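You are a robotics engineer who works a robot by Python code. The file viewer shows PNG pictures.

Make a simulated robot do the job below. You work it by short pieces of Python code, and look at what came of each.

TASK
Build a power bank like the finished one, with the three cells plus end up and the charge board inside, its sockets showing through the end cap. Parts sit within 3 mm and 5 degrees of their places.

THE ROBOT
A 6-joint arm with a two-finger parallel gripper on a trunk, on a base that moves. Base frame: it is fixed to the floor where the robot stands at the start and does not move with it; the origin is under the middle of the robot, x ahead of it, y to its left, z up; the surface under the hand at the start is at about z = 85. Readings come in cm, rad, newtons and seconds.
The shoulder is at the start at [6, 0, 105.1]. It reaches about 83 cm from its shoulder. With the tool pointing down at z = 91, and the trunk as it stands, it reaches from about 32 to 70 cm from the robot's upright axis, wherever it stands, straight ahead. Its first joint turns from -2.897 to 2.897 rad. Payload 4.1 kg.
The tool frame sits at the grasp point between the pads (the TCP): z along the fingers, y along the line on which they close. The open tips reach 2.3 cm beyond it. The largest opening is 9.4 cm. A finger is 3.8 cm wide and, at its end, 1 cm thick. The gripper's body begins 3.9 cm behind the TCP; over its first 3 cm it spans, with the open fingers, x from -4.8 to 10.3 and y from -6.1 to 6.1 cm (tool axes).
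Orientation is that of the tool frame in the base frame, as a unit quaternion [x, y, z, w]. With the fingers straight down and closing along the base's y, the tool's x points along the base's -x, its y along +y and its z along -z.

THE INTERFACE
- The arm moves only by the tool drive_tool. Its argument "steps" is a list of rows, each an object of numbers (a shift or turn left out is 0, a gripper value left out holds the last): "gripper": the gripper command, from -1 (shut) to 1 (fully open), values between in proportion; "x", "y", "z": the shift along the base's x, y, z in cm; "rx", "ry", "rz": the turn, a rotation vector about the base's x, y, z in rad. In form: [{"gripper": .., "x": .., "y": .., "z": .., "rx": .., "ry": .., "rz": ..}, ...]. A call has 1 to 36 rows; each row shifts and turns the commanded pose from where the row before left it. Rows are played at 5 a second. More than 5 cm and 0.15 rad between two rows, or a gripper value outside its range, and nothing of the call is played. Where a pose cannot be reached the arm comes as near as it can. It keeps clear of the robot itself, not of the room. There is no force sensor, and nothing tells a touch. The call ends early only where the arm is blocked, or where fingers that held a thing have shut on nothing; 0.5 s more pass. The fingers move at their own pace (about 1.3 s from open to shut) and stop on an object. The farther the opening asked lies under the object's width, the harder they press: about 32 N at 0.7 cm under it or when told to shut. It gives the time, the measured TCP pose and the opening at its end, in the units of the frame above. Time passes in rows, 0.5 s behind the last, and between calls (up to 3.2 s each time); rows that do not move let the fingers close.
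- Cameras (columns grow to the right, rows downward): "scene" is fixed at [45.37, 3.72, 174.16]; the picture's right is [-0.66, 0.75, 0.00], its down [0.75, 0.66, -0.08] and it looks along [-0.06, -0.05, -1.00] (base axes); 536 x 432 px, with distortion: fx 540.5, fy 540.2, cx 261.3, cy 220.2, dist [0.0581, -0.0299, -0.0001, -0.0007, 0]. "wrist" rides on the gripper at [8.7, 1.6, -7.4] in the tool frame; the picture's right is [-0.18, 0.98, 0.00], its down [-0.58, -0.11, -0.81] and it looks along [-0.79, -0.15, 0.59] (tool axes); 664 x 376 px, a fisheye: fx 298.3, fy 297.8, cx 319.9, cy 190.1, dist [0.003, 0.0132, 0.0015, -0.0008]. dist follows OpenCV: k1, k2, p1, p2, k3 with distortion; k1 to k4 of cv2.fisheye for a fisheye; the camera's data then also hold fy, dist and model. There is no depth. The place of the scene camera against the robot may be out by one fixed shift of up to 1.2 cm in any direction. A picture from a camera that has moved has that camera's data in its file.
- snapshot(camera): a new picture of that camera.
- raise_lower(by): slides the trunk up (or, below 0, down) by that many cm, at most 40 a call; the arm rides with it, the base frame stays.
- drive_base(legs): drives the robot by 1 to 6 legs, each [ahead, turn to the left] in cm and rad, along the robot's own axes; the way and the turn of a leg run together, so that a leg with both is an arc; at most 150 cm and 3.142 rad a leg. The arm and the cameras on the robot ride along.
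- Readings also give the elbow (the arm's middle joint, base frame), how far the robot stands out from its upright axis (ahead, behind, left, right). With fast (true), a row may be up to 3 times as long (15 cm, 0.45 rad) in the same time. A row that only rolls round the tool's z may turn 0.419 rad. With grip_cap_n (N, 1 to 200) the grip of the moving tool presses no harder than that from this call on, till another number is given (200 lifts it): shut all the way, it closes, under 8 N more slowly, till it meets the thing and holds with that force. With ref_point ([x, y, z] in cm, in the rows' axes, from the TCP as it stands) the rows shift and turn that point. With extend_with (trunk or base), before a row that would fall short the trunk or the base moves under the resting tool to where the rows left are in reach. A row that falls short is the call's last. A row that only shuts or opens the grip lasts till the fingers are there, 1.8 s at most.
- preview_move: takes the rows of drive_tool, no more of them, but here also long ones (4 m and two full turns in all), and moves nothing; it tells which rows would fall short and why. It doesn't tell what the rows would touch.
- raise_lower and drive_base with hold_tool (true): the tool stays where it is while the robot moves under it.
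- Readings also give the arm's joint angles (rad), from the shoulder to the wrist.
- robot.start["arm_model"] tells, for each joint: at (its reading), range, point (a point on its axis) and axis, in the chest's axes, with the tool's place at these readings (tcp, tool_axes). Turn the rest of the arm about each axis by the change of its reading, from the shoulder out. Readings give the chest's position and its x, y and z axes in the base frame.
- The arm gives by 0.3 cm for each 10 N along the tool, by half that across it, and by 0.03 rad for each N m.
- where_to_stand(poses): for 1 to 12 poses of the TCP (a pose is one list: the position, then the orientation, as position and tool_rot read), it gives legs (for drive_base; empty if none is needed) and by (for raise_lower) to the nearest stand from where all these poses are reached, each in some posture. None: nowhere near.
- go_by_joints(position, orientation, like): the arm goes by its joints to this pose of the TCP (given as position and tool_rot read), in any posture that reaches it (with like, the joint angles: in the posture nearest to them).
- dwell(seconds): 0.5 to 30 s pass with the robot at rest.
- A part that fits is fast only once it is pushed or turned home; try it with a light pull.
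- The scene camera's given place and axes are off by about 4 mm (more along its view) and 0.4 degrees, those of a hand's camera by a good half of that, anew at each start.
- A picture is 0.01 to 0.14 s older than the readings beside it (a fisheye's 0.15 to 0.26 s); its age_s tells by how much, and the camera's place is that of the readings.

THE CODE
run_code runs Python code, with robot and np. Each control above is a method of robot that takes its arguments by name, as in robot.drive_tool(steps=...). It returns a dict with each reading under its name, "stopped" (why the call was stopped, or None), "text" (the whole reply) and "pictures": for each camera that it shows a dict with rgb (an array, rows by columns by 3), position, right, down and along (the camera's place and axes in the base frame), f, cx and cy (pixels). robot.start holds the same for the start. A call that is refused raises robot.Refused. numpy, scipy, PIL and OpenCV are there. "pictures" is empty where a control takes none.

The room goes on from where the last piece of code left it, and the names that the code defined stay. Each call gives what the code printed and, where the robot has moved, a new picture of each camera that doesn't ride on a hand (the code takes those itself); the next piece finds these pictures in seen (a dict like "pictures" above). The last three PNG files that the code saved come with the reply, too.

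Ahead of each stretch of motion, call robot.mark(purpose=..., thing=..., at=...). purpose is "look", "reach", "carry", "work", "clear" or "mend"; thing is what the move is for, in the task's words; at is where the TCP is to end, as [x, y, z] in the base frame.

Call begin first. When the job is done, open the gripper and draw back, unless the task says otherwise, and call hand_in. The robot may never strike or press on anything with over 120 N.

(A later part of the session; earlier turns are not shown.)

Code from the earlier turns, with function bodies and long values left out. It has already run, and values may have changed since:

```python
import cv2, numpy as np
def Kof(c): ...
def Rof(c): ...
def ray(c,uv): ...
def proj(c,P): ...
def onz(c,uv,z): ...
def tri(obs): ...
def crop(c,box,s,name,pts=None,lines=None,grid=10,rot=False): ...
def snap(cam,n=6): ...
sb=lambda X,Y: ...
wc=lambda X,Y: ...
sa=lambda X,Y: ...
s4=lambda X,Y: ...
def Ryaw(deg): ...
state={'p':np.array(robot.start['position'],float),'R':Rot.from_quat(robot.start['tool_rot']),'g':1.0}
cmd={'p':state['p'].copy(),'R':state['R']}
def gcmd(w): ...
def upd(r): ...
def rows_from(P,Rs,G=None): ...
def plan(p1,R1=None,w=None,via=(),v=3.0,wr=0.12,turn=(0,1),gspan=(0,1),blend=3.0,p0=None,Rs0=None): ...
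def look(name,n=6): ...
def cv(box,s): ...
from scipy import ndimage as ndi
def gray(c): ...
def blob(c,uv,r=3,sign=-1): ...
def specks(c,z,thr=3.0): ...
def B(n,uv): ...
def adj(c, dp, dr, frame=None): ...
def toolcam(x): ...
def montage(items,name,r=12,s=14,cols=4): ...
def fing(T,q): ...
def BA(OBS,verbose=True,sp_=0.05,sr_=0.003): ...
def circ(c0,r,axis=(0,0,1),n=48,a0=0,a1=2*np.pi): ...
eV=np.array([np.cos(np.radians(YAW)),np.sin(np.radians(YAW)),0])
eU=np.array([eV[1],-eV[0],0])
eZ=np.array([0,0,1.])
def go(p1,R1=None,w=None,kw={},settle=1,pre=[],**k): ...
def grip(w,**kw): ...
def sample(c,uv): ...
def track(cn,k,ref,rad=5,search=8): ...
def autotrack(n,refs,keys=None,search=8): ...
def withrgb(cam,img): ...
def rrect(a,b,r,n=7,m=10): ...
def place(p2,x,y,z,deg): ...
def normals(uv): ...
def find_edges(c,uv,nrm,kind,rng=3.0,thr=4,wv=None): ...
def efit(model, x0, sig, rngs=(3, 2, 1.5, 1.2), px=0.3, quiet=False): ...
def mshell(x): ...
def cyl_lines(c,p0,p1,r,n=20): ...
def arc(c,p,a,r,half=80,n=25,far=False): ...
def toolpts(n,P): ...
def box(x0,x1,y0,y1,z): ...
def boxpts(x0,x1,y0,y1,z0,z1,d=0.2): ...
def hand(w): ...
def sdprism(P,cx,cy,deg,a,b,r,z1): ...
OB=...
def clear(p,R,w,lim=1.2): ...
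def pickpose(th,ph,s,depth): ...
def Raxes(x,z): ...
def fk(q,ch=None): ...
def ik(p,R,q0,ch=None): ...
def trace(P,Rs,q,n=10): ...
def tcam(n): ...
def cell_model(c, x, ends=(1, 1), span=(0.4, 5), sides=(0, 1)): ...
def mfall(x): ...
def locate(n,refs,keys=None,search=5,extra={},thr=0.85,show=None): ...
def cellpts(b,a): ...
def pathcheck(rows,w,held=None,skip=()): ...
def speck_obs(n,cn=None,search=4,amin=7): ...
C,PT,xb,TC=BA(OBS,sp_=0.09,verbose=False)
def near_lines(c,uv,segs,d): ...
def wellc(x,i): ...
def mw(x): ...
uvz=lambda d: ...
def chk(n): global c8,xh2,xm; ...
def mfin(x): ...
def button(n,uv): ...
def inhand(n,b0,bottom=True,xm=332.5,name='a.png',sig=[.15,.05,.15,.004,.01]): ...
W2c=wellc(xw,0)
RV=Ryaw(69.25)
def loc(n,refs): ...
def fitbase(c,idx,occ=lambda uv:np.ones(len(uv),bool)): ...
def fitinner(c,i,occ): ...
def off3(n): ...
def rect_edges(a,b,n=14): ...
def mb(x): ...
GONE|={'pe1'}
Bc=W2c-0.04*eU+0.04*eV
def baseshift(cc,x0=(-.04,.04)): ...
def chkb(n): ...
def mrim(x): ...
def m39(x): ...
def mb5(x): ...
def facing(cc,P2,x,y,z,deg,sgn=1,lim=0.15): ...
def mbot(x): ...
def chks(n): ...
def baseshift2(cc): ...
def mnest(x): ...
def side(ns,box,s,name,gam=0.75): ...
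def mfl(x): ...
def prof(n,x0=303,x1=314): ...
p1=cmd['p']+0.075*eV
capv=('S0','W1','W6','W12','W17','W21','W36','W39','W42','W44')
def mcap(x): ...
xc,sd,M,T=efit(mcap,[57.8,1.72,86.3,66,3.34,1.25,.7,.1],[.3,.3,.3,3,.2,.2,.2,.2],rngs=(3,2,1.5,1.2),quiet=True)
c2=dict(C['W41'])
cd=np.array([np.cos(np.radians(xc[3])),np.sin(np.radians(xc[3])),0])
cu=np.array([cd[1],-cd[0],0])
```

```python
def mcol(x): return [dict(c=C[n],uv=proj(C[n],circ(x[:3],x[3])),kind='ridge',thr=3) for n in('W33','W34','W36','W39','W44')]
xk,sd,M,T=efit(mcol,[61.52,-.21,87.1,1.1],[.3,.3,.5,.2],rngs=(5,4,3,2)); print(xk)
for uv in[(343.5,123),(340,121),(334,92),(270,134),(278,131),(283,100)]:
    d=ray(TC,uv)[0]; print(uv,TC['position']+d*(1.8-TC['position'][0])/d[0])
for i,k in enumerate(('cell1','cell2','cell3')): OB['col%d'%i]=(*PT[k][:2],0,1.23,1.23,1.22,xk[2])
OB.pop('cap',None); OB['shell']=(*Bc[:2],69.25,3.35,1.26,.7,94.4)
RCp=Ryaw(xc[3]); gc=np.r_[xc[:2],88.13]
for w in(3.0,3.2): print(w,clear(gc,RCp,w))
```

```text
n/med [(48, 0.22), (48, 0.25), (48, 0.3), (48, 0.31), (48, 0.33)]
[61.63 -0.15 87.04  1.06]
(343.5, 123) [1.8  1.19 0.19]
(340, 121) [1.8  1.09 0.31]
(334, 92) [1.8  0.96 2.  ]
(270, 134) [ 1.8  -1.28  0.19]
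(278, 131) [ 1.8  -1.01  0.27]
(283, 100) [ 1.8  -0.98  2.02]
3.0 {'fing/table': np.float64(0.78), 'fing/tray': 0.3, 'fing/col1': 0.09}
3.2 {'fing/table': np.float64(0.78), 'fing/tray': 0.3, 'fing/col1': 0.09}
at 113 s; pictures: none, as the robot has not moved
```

```python
def hand(w):
    h=w/2; F=[]
    for s in(1,-1): F+=[boxpts(-1.9,1.9,s*h,s*(h+1.07),0.3,2.3,.1),boxpts(-1.9,1.9,s*h,s*(h+1.45),-3.9,0.3)]
    return {'fing':np.vstack(F),'body':np.vstack([boxpts(-2.5,2.5,-5.1,5.1,-9.5,-3.9,.3),boxpts(-4.8,-2.5,-1.7,1.7,-9.5,-3.9,.3)]),'cam':boxpts(7,10.8,-.3,3.8,-10.5,-5.5,.4)}
hov=gc+[-0.2,0.02,2.3]
args=dict(v=2.8,via=[cmd['p']+[0,0,7.6],hov+[0,0,7.5]],blend=2.6)
rows,_=plan(hov,RCp,3.1,gspan=(.4,.7),turn=(.3,.8),**args); print(len(rows),pathcheck(rows,3.4))
robot.mark(purpose='clear',thing='shell',at=[float(x) for x in cmd['p']+6*eZ])
r=grip(3.6)
look('W54',6)
robot.mark(purpose='reach',thing='end cap',at=[float(x) for x in gc])
r=go(hov,RCp,3.1,gspan=(.4,.7),turn=(.3,.8),settle=3,**args)
look('W55',8); c=loc('W55',['W17','W2','W6']); print('cap in tool',c['vR'].inv().apply(xc[:3]-c['vp']),c['vR'].inv().apply(cd).round(4).tolist())
crop(c,(0,0,664,376),2,'a.png',grid=50,lines=[proj(c,place(rrect(*xc[4:7]),*xc[:4]))]); side(['W53','W54'],(255,0,365,235),5,'b.png')
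```

```text
13 {'fing/post1': (0.81, 1), 'fing/post2': (0.78, 1), 'fing/c3': (0.77, 0), 'fing/c2': (0.58, 1), 'fing/c1': (0.58, 1), 'fing/board': (0.54, 1), 'fing/sock': (1.29, 0), 'fing/shell': (0.28, 1), 'fing/col1': (1.12, 12)}
t 113.4 pos [42.19  4.15 92.11] ypr [69.38  0.41 -0.01] w 3.66 stopped None | cmd [42.13  4.08 92.22] err [ 0.06  0.07 -0.11] [ 0.19 -0.03  0.13]
t 116.7 pos [57.88  1.75 90.29] ypr [65.51 -0.13  0.22] w 3.25 stopped None | cmd [57.78  1.82 90.43] err [ 0.1  -0.07 -0.14] [ 0.22 -0.13  0.19]
{'capC': 0.66, 'capA': 2.89, 'screw2': 0.33, 'earA': 0.37, 'earB': 0.22, 'pc1': 0.54, 'sp3': 0.12, 'sp6': 0.18, 'sp7': 0.21, 'sp8': 0.16, 'sp9': 0.14, 'sp10': 0.1}
W55 tool [58.    1.79 90.35] seen - cmd [ 0.22 -0.02 -0.08] [ 0.03 -0.12  0.23]
cap in tool [0.01 0.03 4.18] [-1.0, -0.0041, 0.0013]
at 117 s; pictures: scene, a.png, b.png
```

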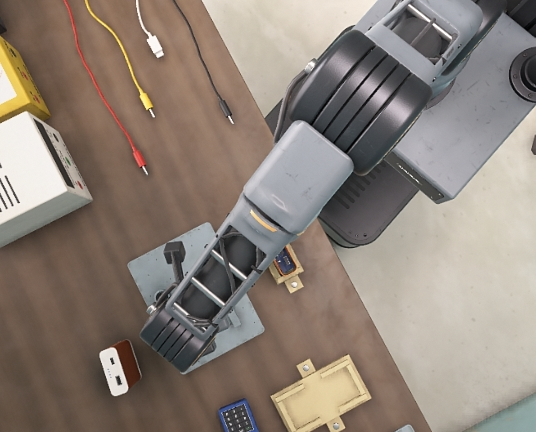

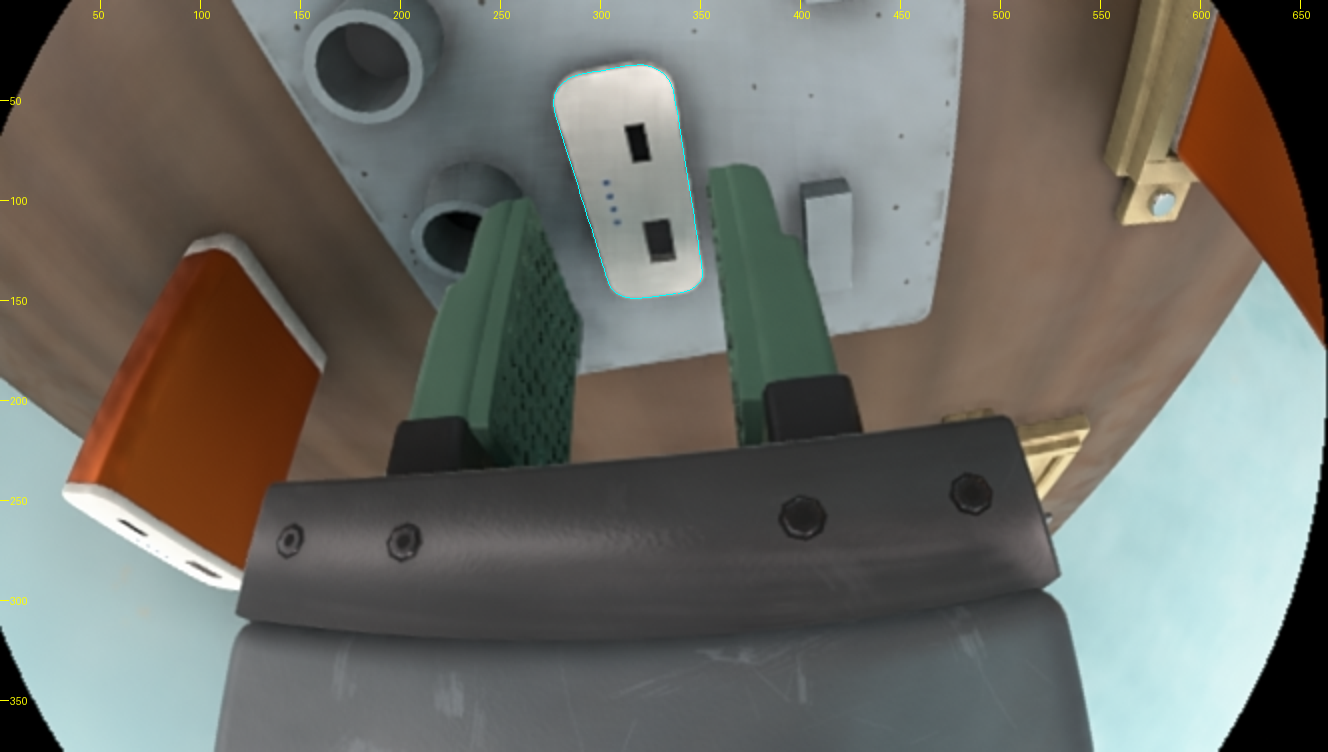

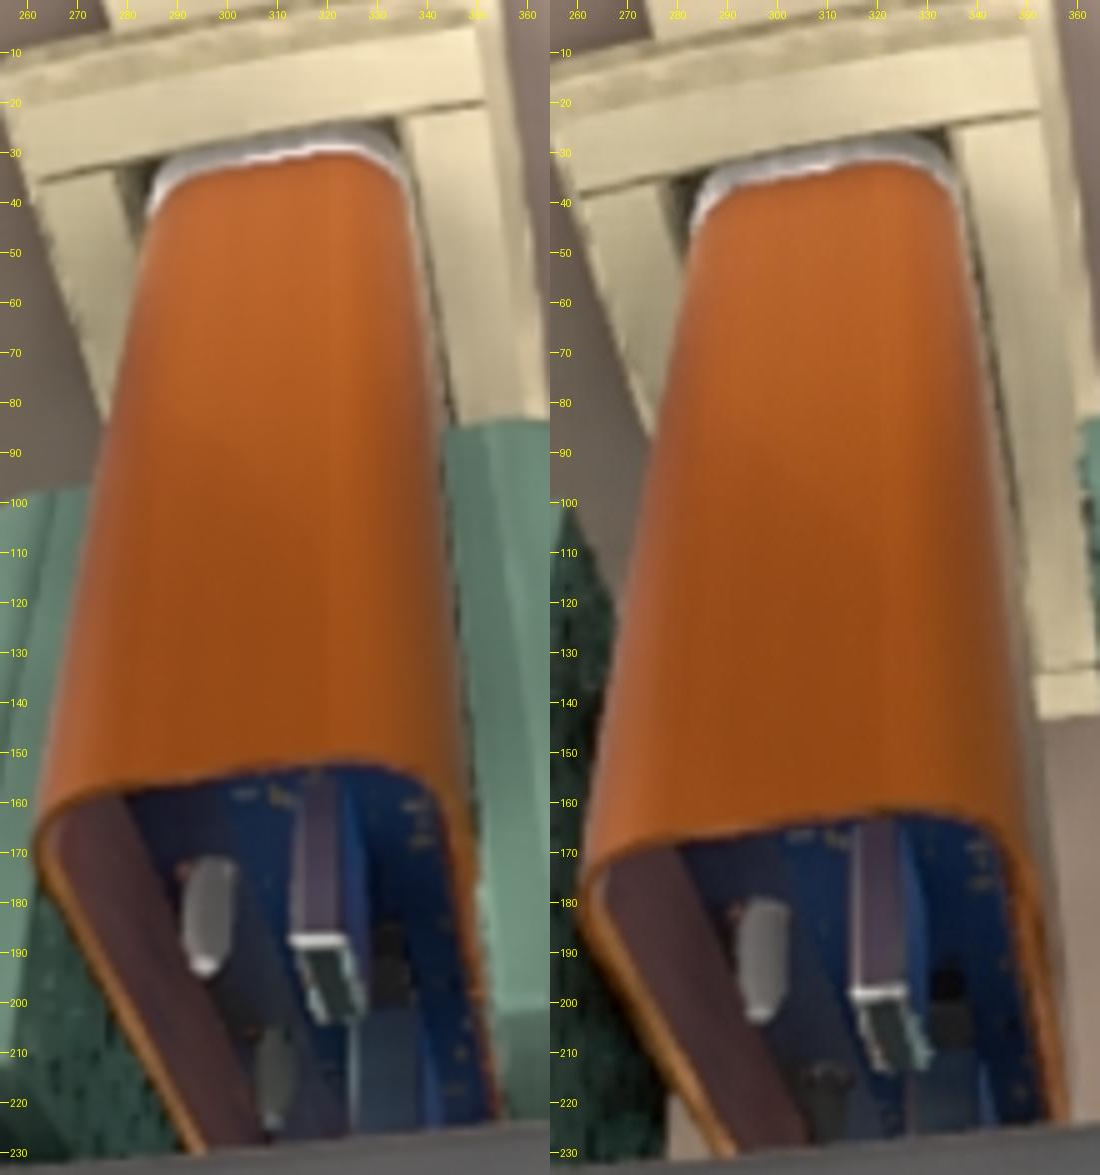

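```python
GONE|={'capA','capC'}
p1=cmd['p']-2.28*eZ
robot.mark(purpose='reach',thing='end cap',at=[float(x) for x in p1])
r=go(p1,v=0.9,settle=2)
look('W56',6); c=loc('W56',['W17','W2','W6']); tc_=c['vR'].inv().apply(xc[:3]-c['vp']); print('cap in tool',tc_,c['vR'].inv().apply(eZ).round(4).tolist())
if 1.75<tc_[2]<2.02:
    robot.mark(purpose='carry',thing='end cap',at=[float(Bc[0]),float(Bc[1]),96.5])
    r=grip(0,grip_cap_n=16)
    look('W57',6)
    side(['W56','W57'],(250,45,370,200),5,'b.png',1)
```

```text
t 118.2 pos [57.89  1.89 88.21] ypr [65.51 -0.13  0.22] w 3.25 stopped None | cmd [57.78  1.82 88.15] err [0.11 0.07 0.06] [ 0.22 -0.13  0.19]
{'screw2': 0.5, 'earA': 0.62, 'earB': 0.21, 'pc1': 0.17, 'sp2': 0.36, 'sp3': 0.12, 'sp6': 0.06, 'sp7': 0.31, 'sp8': 0.08, 'sp9': 0.03, 'sp10': 0.1}
W56 tool [57.95  1.88 88.08] seen - cmd [ 0.17  0.07 -0.07] [ 0.06 -0.15  0.27]
cap in tool [ 0.07 -0.06  1.91] [-0.0021, -0.002, -1.0]
t 119.2 pos [57.89  1.89 88.2 ] ypr [65.51 -0.13  0.22] w 2.48 stopped None | cmd [57.78  1.82 88.15] err [0.11 0.07 0.05] [ 0.22 -0.13  0.19]
at 119 s; pictures: scene, b.png
```

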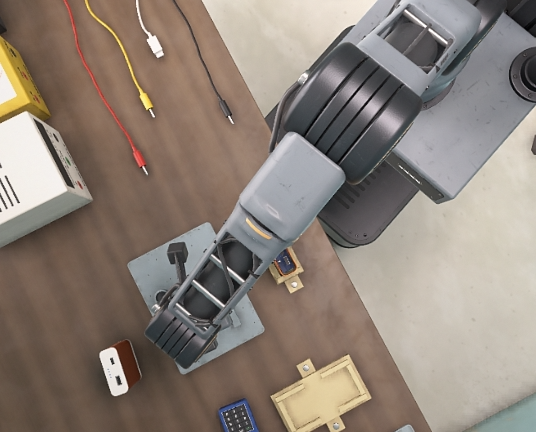

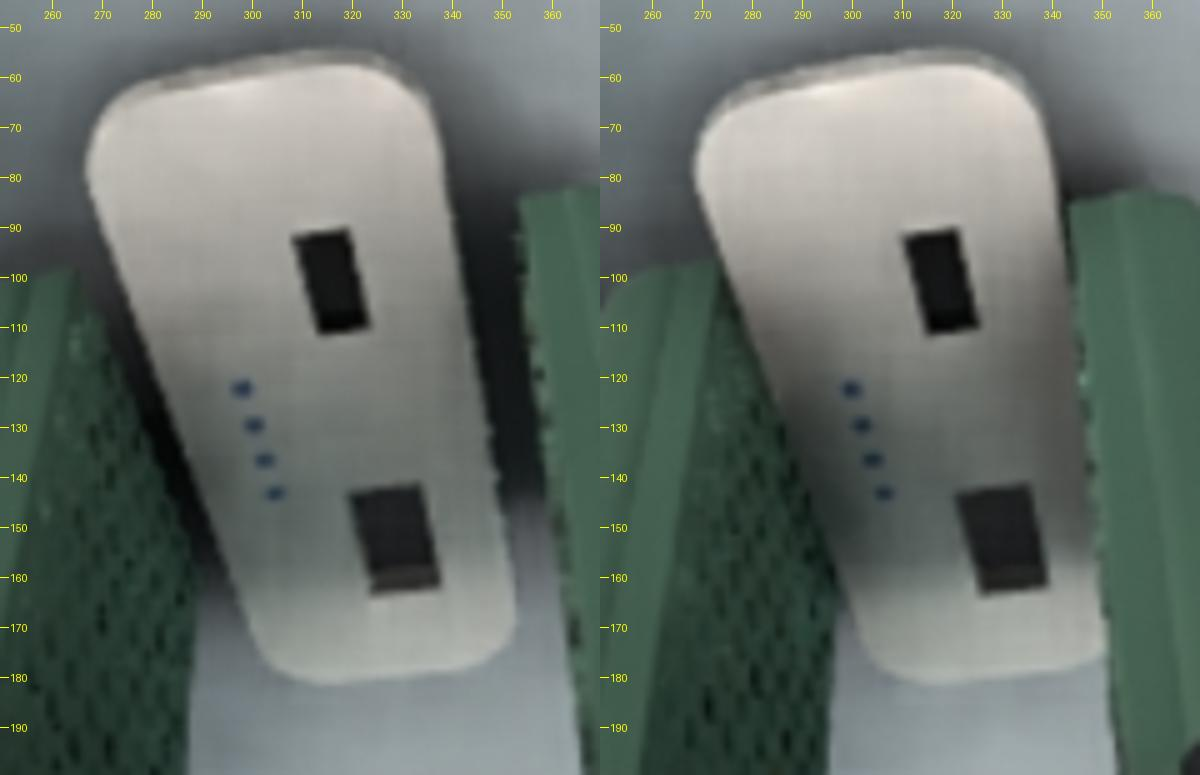

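```python
bcap=np.array([0.07,0,1.9]); Sc=W2c+0.0*eU+0.07*eV
tg=np.r_[Sc[:2],96.0]-RV.apply(bcap)-[0.16,-0.08,0]
pre=[dict(z=z) for z in(0.3,0.6)]; p0=cmd['p']+[0,0,0.9]
args=dict(p0=p0,v=2.1,via=[[p0[0],p0[1],99.4],tg+[0,0,1.5]],blend=4.5,turn=(.2,.8))
rows,_=plan(tg,RV,**args); print(pathcheck(pre+rows,2.5,boxpts(-3.3,3.4,-1.25,1.25,1.9,2.55)))
r=go(tg,RV,settle=3,pre=pre,**args)
look('W58',10); c=loc('W58',['W6','W7','W2'])
crop(c,(250,0,380,190),6,'a.png',lines=[proj(c,place(rrect(3.33,1.24,.7),Sc[0],Sc[1],94.36,69.24))])
```

```text
{'fing/tray': (0.47, 0), 'fing/col1': (0.71, 0), 'fing/table': (0.9, 0), 'held/tray': (0.22, 0), 'held/table': (0.65, 0), 'held/sock': (0.75, 16), 'fing/shell': (1.2, 16), 'held/shell': (0.95, 16), 'fing/sock': (1.3, 16), 'held/post1': (1.3, 16), 'held/post2': (1.3, 16)}
t 123.3 pos [42.25  4.9  97.91] ypr [69.06 -0.25  0.04] w 2.47 stopped None | cmd [42.4   4.77 97.9 ] err [-0.15  0.13  0.01] [ 0.04 -0.25 -0.19]
{'sp2': 0.03, 'sp3': 0.09, 'sp4': 0.08, 'sp5': 0.12, 'sp7': 0.03, 'sp8': 0.32, 'sp11': 0.29, 'sp13': 0.12}
W58 tool [42.44  4.84 97.9 ] seen - cmd [0.04 0.08 0.  ] [-0.06 -0.24 -0.16]
at 123 s; pictures: scene, a.png
```

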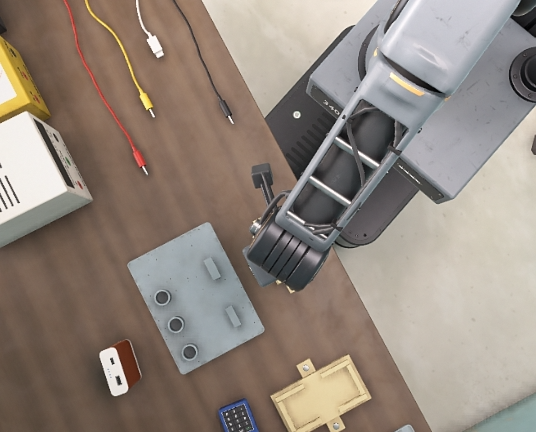

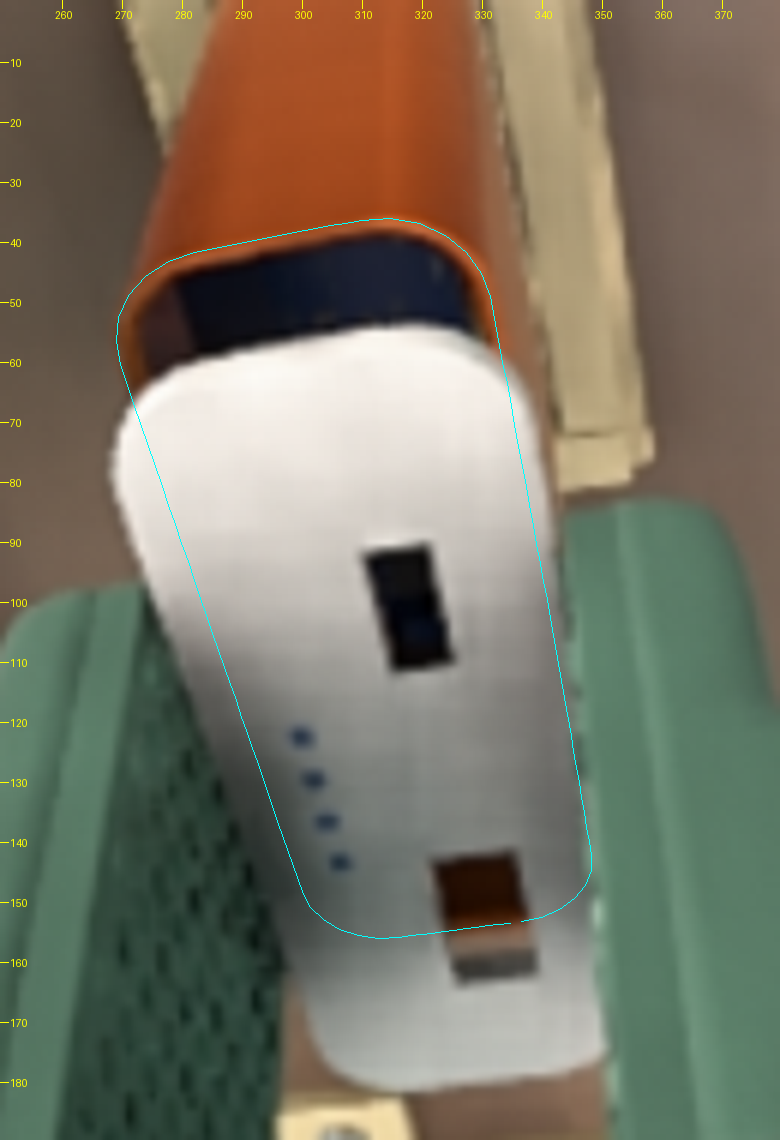

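```python
ct=tcam('W58')
def mch(x):
    M=[]
    for n in('W57',):
        ct=tcam(n); P=place(rrect(*xc[4:7],n=10),x[0],x[1],x[2],x[3]); M.append(dict(c=ct,uv=proj(ct,P),kind='edge',mask=lambda uv:~((uv[:,0]>341)&(uv[:,1]>85))))
    return M
xq,sd,M,T=efit(mch,[.07,0,1.9,0],[.2,.2,.1,1],rngs=(1.5,1.2,1)); print('cap in hand',xq.round(3).tolist(),sd); bcap=xq[:3].copy()
c54=loc('W54',['W6','W7','W2'])
def rimmodel(cc,x,y,z,deg,t,ymax):
    P2=rrect(3.34-t,1.245-t,.71-t,n=12); P=place(P2,x,y,z,deg); mk=P2[:,0]<-2.3
    return dict(c=cc,uv=proj(cc,P),kind='edge',mask=lambda uv:mk&(uv[:,1]<ymax))
def mtop(x):
    p=W2c+x[0]*eU+x[1]*eV
    far=np.array([p+3.34*eV+u*eU for u in np.linspace(-.6,-.05,10)]); far[:,2]=x[2]
    return [rimmodel(C['W58'],p[0],p[1],x[2],69.24,x[3],57),rimmodel(C['W54'],p[0],p[1],x[2],69.24,x[3],300),dict(c=C['W58'],uv=proj(C['W58'],far),kind='edge',mask=lambda uv:(uv[:,0]>326)&(uv[:,0]<336))]
xt,sd,M,T=efit(mtop,[0,.07,94.34,.07],[.2,.2,.05,.05],rngs=(3,2,1.5,1.2)); print('shell top u,v,z,t',xt.round(3).tolist(),sd)
Sc=W2c+xt[0]*eU+xt[1]*eV; Sc[2]=xt[2]; c=C['W58']
cw=c['vR'].apply(bcap)+c['vp']; print('cap top - shell top',uvz(cw-Sc),'dir',uvz(c['vR'].apply([-1,0,0])),'axis',uvz(c['vR'].apply([-.002,-.002,-1])))
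print('usbC top',uvz(onz(C['W54'],[(322,205.3)],94.55)[0]-Sc),'post',uvz(onz(C['W54'],[(296.3,202.5)],93.93)[0]-Sc))
crop(c,(255,20,355,170),8,'a.png',lines=[M[0]['uv'],M[2]['uv']])
```

```text
n/med [(82, 0.12)]
cap in hand [0.048, 0.008, 1.937, -0.034] [0.01 0.   0.01 0.08]
{'sp2': 0.09, 'sp4': 0.16, 'sp5': 0.17, 'sp7': 0.14, 'sp11': 0.18}
W54 tool [42.35  4.09 92.13] seen - cmd [ 0.22  0.01 -0.09] [ 0.14 -0.22  0.14]
n/med [(32, 0.2), (30, 0.17), (8, 0.13)]
shell top u,v,z,t [-0.001, 0.156, 94.269, 0.054] [0.   0.01 0.01 0.  ]
cap top - shell top [-0.169, 0.04, 1.696] dir [0.006, 1.0, 0.0] axis [-0.002, 0.002, 1.0]
usbC top [-0.314, -1.745, 0.281] post [0.629, -1.139, -0.339]
at 123 s; pictures: a.png
```

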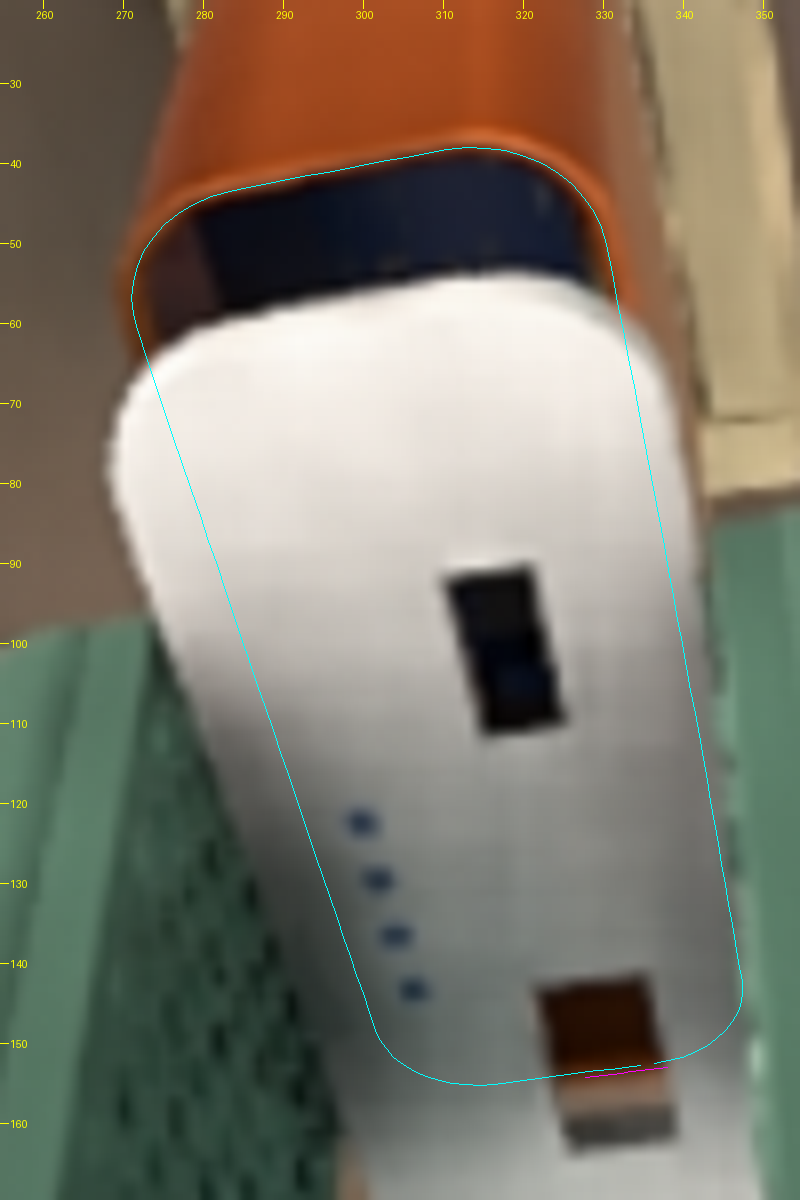

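```python
Tg=W2c+0.11*eV; Tg[2]=94.3
def chkc(n):
    look(n,8); c=loc(n,['W6','W7','W2'])
    cw=c['vR'].apply(bcap)+c['vp']; print('cap top - target',uvz(cw-Tg),'dir',uvz(c['vR'].apply([-1,0,0])),'axis',uvz(c['vR'].apply([-.002,-.002,-1])))
    print('leds',[np.round(blob(c,uv,4)[0],2).tolist() for uv in((299.8,122.4),(306.3,143.2))])
    crop(c,(250,20,370,195),7,'a.png',lines=[proj(c,place(rrect(3.29,1.19,.66),Sc[0],Sc[1],Sc[2],69.24))]); return cw-Tg
print('leds',[np.round(blob(C['W58'],uv,4)[0],2).tolist() for uv in((299.8,122.4),(306.3,143.2))])
r=go(cmd['p']+0.16*eU-0.09*eV-0.85*eZ,v=0.4,settle=3)
e=chkc('W59')
```

```text
leds [[299.83, 122.35], [306.3, 143.28]]
t 125.0 pos [42.49  4.69 96.93] ypr [69.06 -0.25  0.04] w 2.47 stopped None | cmd [42.52  4.63 97.05] err [-0.03  0.06 -0.12] [ 0.04 -0.25 -0.19]
{'pe2': 0.17, 'sp2': 0.05, 'sp3': 0.18, 'sp4': 0.12, 'sp5': 0.08, 'sp7': 0.14, 'sp11': 0.09, 'sp13': 0.22}
W59 tool [42.68  4.63 97.03] seen - cmd [ 0.16  0.   -0.02] [ 0.08 -0.28 -0.08]
cap top - target [0.135, -0.025, 0.79] dir [0.005, 1.0, 0.003] axis [-0.002, -0.001, 1.0]
leds [[299.85, 122.35], [306.31, 143.28]]
at 125 s; pictures: scene, a.png
```

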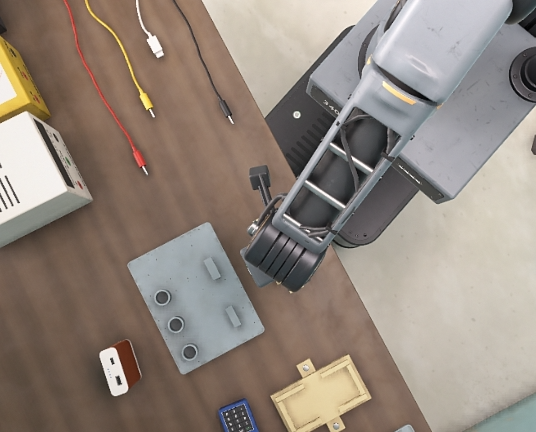

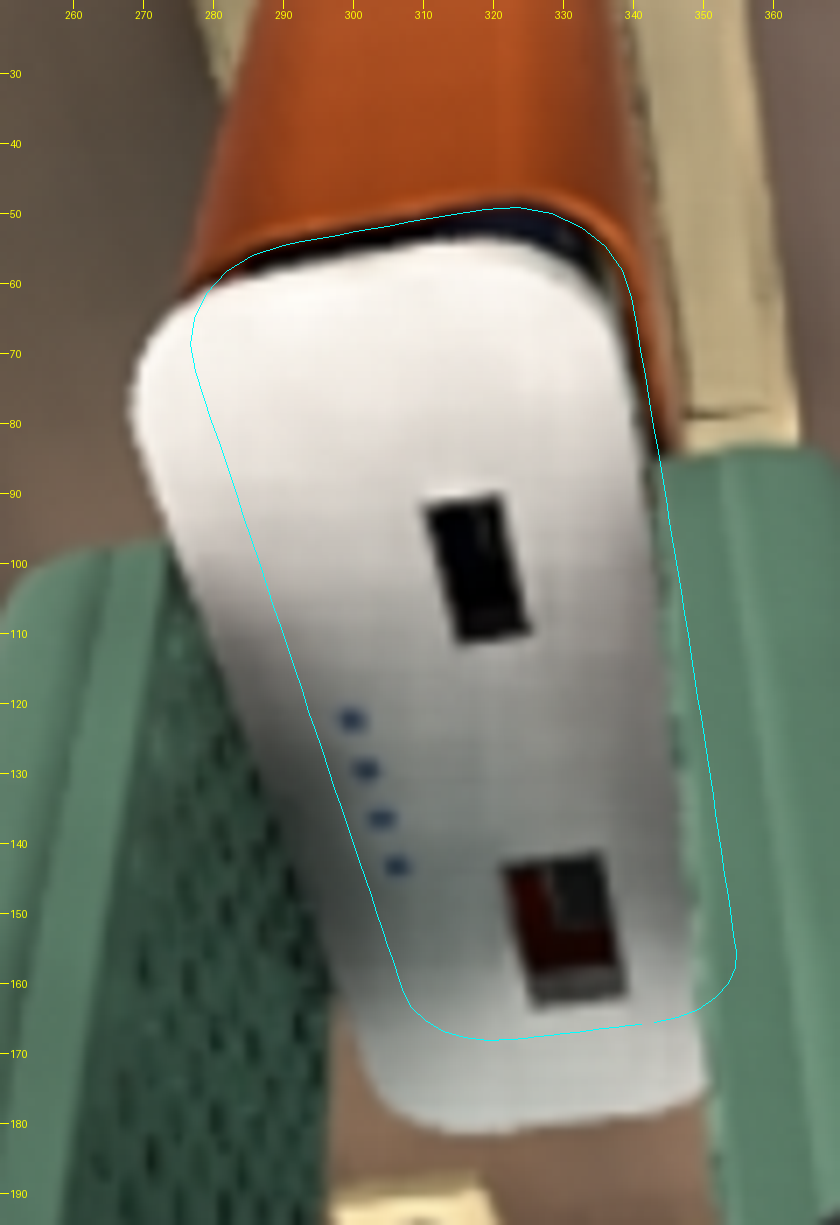

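```python
r=go(cmd['p']-0.11*eU-0.04*eZ,settle=4)
e=chkc('W60')
if np.linalg.norm(e[:2])<0.07:
    r=go(cmd['p']-0.4*np.r_[e[:2],0]-(e[2]-0.33)*eZ,v=0.15,settle=3)
    e=chkc('W61')
```

```text
t 126.1 pos [42.55  4.68 96.9 ] ypr [69.06 -0.22 -0.12] w 2.47 stopped None | cmd [42.41  4.67 97.01] err [ 0.14  0.01 -0.11] [-0.12 -0.22 -0.19]
{'pe2': 0.16, 'sp2': 0.2, 'sp3': 0.05, 'sp4': 0.11, 'sp5': 0.22, 'sp6': 0.13, 'sp7': 0.28, 'sp13': 0.2}
W60 tool [42.61  4.64 96.89] seen - cmd [ 0.2  -0.03 -0.12] [-0.01 -0.38 -0.16]
cap top - target [0.071, -0.043, 0.656] dir [0.006, 1.0, 0.002] axis [-0.004, -0.0, 1.0]
leds [[299.86, 122.35], [306.29, 143.28]]
at 126 s; pictures: scene, a.png
```

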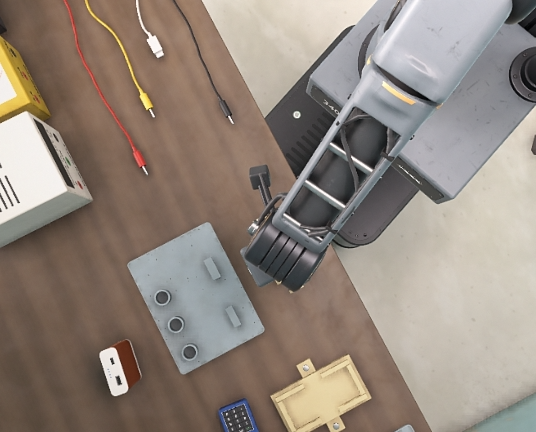

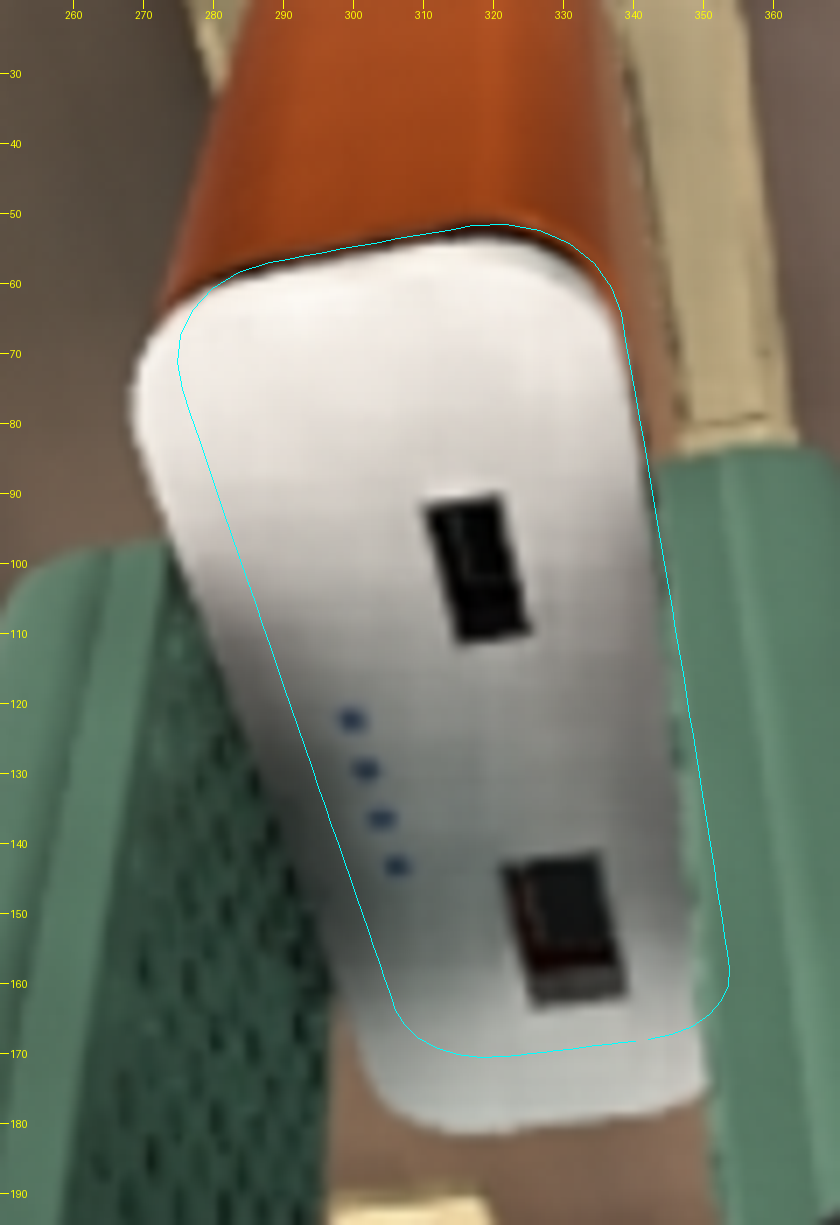

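```python
p1=cmd['p']-0.055*eU+0.02*eV
r=go(p1-0.36*eZ,via=[p1-0.03*eZ],blend=0.02,v=0.12,settle=3)
e=chkc('W61')
```

```text
t 128.0 pos [42.46  4.63 96.73] ypr [69.06 -0.16 -0.03] w 2.47 stopped None | cmd [42.37  4.71 96.65] err [ 0.09 -0.08  0.08] [-0.03 -0.16 -0.19]
{'pe2': 0.32, 'sp2': 0.06, 'sp3': 0.13, 'sp4': 0.24, 'sp5': 0.08, 'sp7': 0.34, 'sp11': 0.37, 'sp13': 0.34}
W61 tool [42.59  4.62 96.73] seen - cmd [ 0.22 -0.09  0.08] [ 0.1  -0.21 -0.17]
cap top - target [0.048, -0.067, 0.496] dir [0.006, 1.0, 0.003] axis [-0.001, -0.001, 1.0]
leds [[299.85, 122.36], [306.45, 143.21]]
at 128 s; pictures: scene, a.png
```

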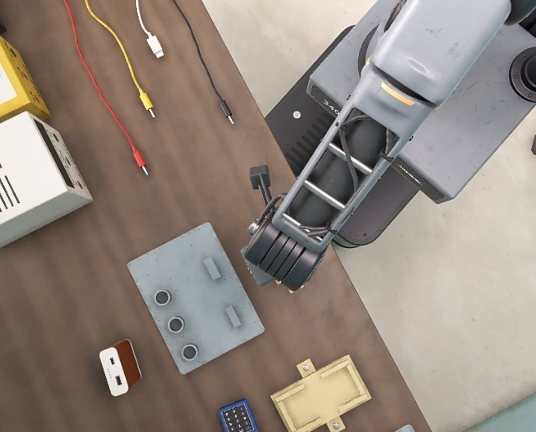

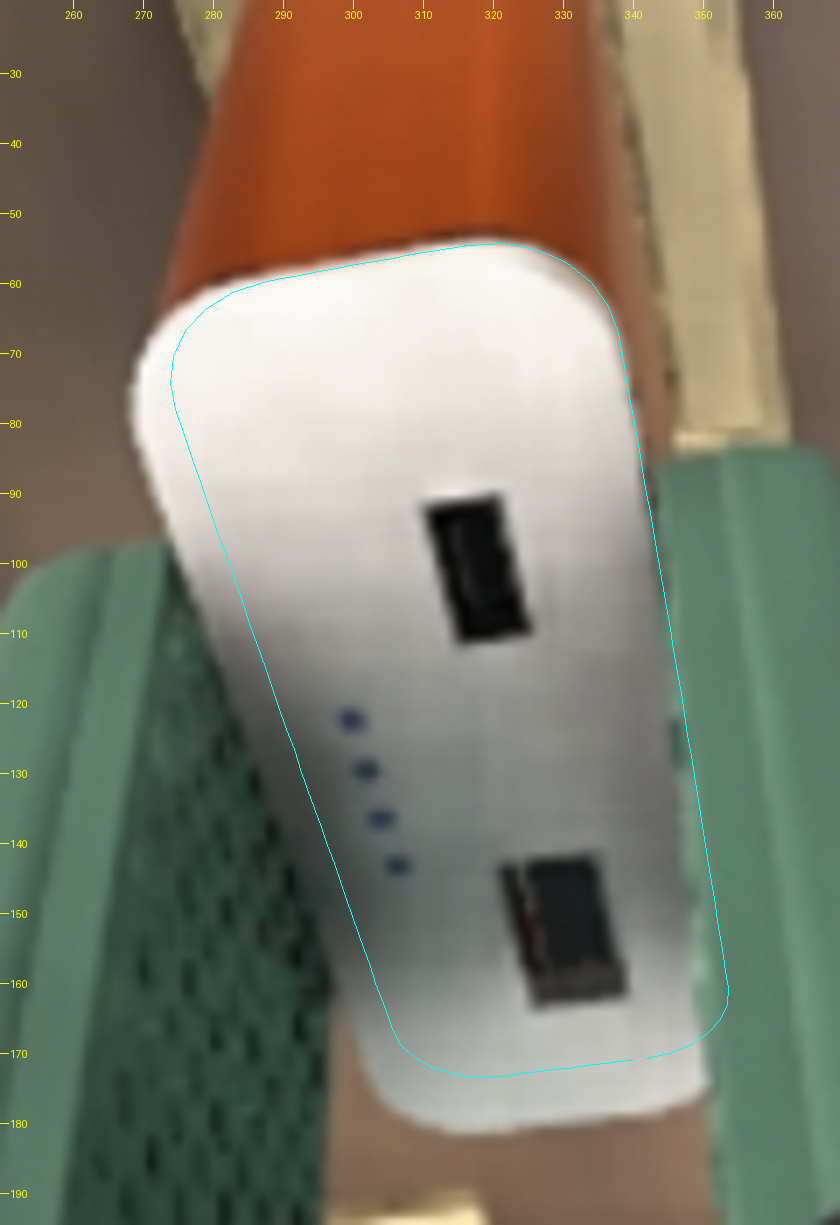

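```python
robot.mark(purpose='work',thing='end cap',at=[float(cmd['p'][0]),float(cmd['p'][1]),96.45])
r=go(cmd['p']-0.03*eU+0.02*eV-0.45*eZ,v=0.15,settle=3)
e=chkc('W62')
```

```text
t 129.9 pos [42.44  4.72 96.58] ypr [69.06 -0.22 -0.12] w 2.47 stopped None | cmd [42.35  4.73 96.2 ] err [ 0.09 -0.01  0.38] [-0.12 -0.22 -0.19]
{'pe2': 0.25, 'sp2': 0.12, 'sp3': 0.09, 'sp4': 0.03, 'sp5': 0.15, 'sp6': 0.28, 'sp7': 0.27, 'sp10': 0.06, 'sp13': 0.32}
W62 tool [42.51  4.67 96.54] seen - cmd [ 0.16 -0.07  0.34] [-0.12 -0.46 -0.23]
cap top - target [-0.031, -0.054, 0.302] dir [0.007, 1.0, 0.001] axis [-0.006, 0.001, 1.0]
leds [[299.82, 122.38], [306.29, 143.28]]
at 130 s; pictures: scene, a.png
```

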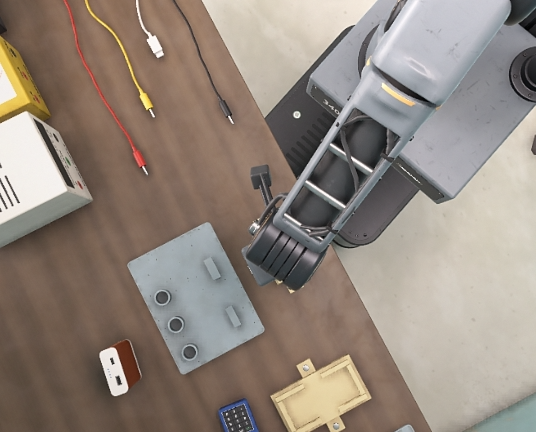

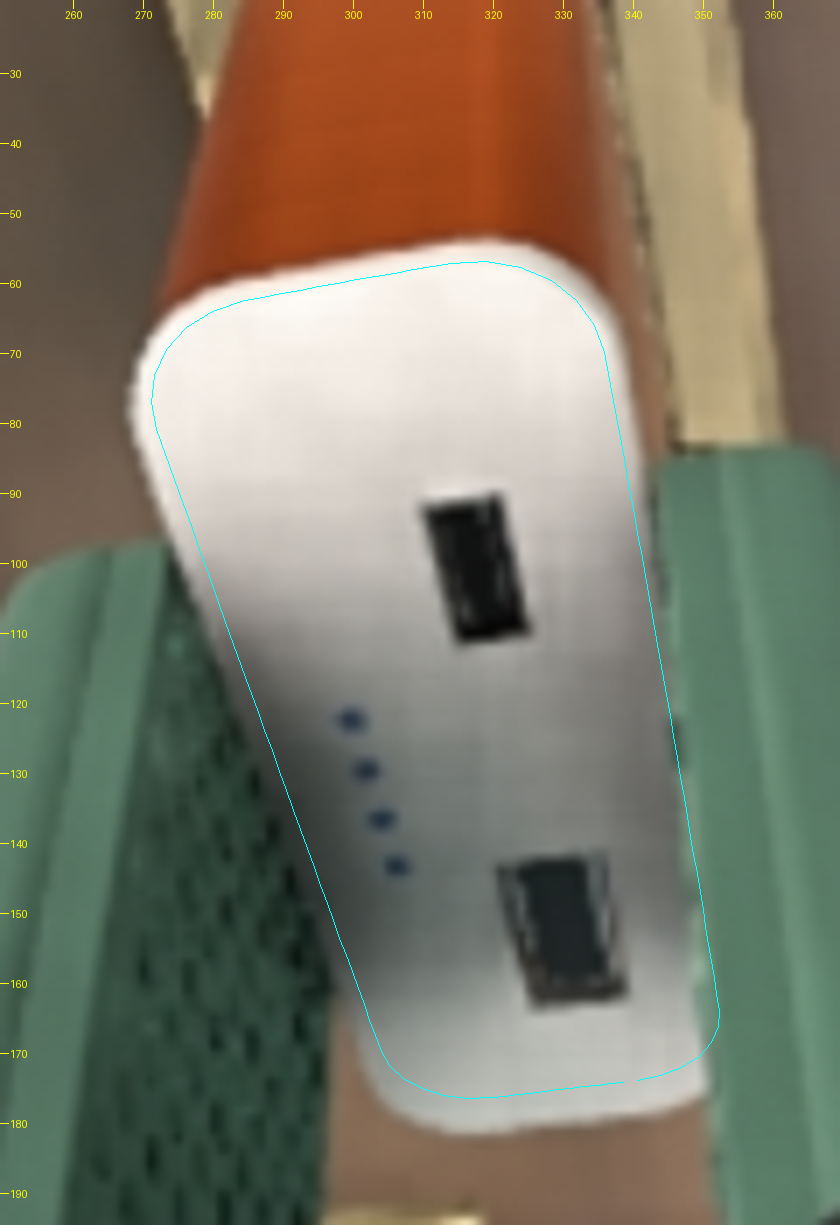

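```python
robot.mark(purpose='work',thing='end cap',at=[float(cmd['p'][0]),float(cmd['p'][1]),96.85])
r=robot.drive_tool(steps=[dict(z=0.28),dict(gripper=gcmd(3.1)),dict(z=0.45),dict(z=0.45),dict(z=0.0),dict(gripper=gcmd(1.3))]); cmd['p']=cmd['p']+[0,0,1.18]; state['g']=gcmd(1.3); upd(r)
def capfit(n,x0=None,name='a.png'):
    look(n,8); c=loc(n,['W6','W7','W2'])
    crop(c,(250,20,370,195),7,name,lines=[proj(c,place(rrect(*xc[4:7]),Tg[0],Tg[1],94.58,69.24))]); return c
c=capfit('W63')
```

```text
t 132.4 pos [42.37  4.81 97.12] ypr [69.38 -0.32 -0.06] w 1.35 stopped None | cmd [42.35  4.73 97.38] err [ 0.02  0.08 -0.26] [-0.06 -0.32  0.13]
{'pe2': 0.16, 'sp2': 0.07, 'sp3': 0.25, 'sp4': 0.05, 'sp5': 0.26, 'sp7': 0.14, 'sp8': 0.29, 'sp13': 0.12}
W63 tool [42.48  4.72 97.19] seen - cmd [ 0.13 -0.02 -0.19] [-0.16 -0.32  0.3 ]
at 132 s; pictures: scene, a.png
```

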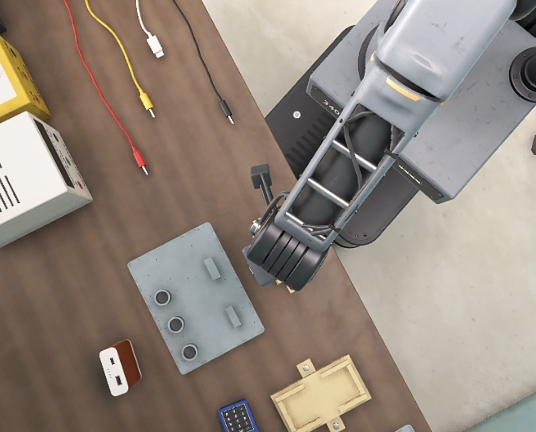

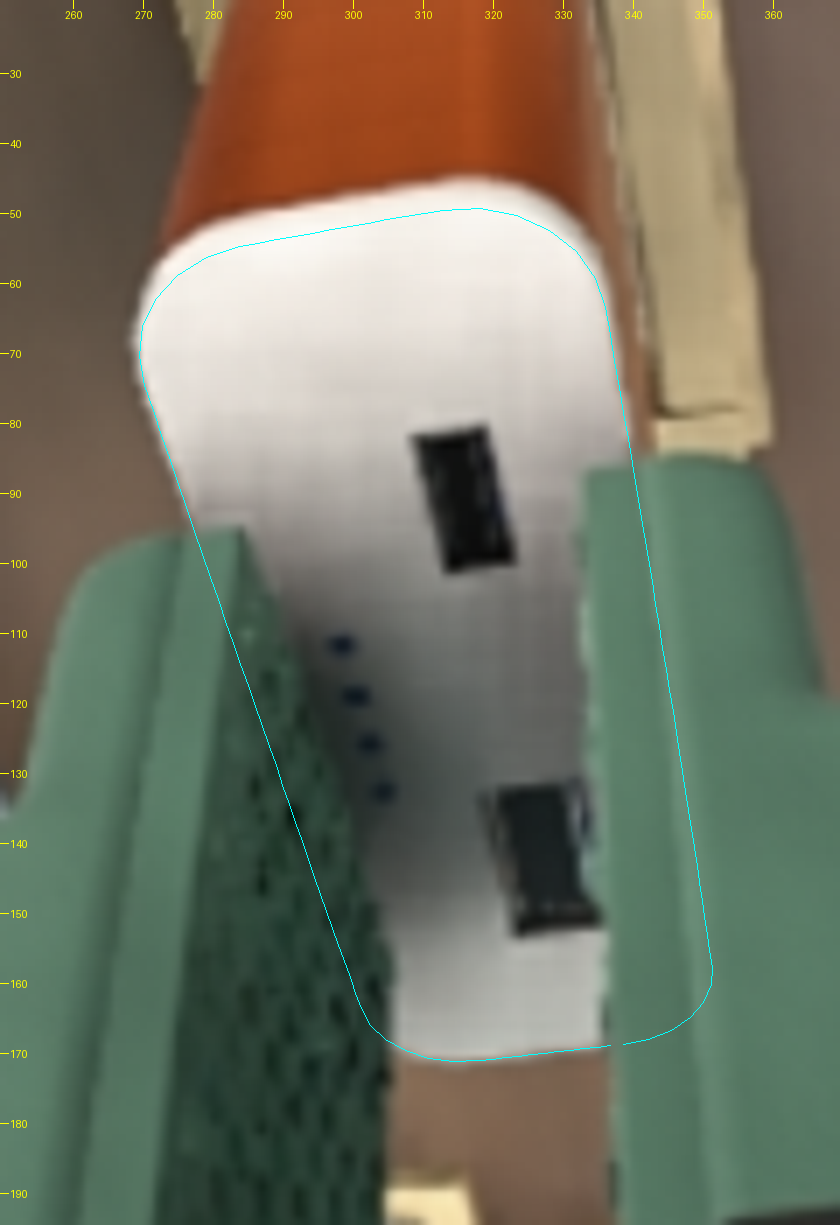

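```python
r=go(np.r_[cmd['p'][:2]+0.04*eU[:2],95.72],v=0.3,settle=2)
c=capfit('W64')
def leds(n,z=94.58):
    c=C[n]; P=np.array([Tg+0.66*eU+v*eV for v in(-.52,-.13,.27,.66)]); P[:,2]=z; out=[]
    g=ndi.gaussian_filter(gray(c),3)-ndi.gaussian_filter(gray(c),1)
    for uv in proj(c,P):
        x,y=int(round(uv[0])),int(round(uv[1])); p=g[y-3:y+4,x-4:x+5]; j=np.unravel_index(p.argmax(),p.shape); out.append(blob(c,(x-4+j[1],y-3+j[0]),3)[0])
    return np.array(out)
for n in('W62','W63','W64'): L=leds(n); print(n,L.round(1).tolist(),uvz(onz(C[n],L,94.58).mean(0)-Tg))
```

```text
t 134.5 pos [42.6   4.83 96.77] ypr [69.38 -0.32 -0.06] w 1.34 stopped None | cmd [42.39  4.72 95.72] err [0.21 0.11 1.05] [-0.06 -0.32  0.13]
{'pe2': 0.25, 'sp2': 0.16, 'sp3': 0.13, 'sp4': 0.09, 'sp5': 0.1, 'sp7': 0.13, 'sp8': 0.14, 'sp11': 0.24, 'sp13': 0.14}
W64 tool [42.53  4.74 96.86] seen - cmd [0.15 0.02 1.14] [-0.12 -0.48  0.23]
W62 [[299.8, 122.4], [302.0, 129.6], [304.2, 136.6], [306.3, 143.3]] [0.589, -0.011, 0.28]
W63 [[298.5, 111.7], [300.6, 119.0], [302.5, 125.8], [304.4, 132.6]] [0.623, -0.014, 0.28]
W64 [[298.4, 116.0], [300.6, 123.2], [303.0, 130.3], [304.7, 136.8]] [0.64, -0.013, 0.28]
at 135 s; pictures: scene, a.png
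```

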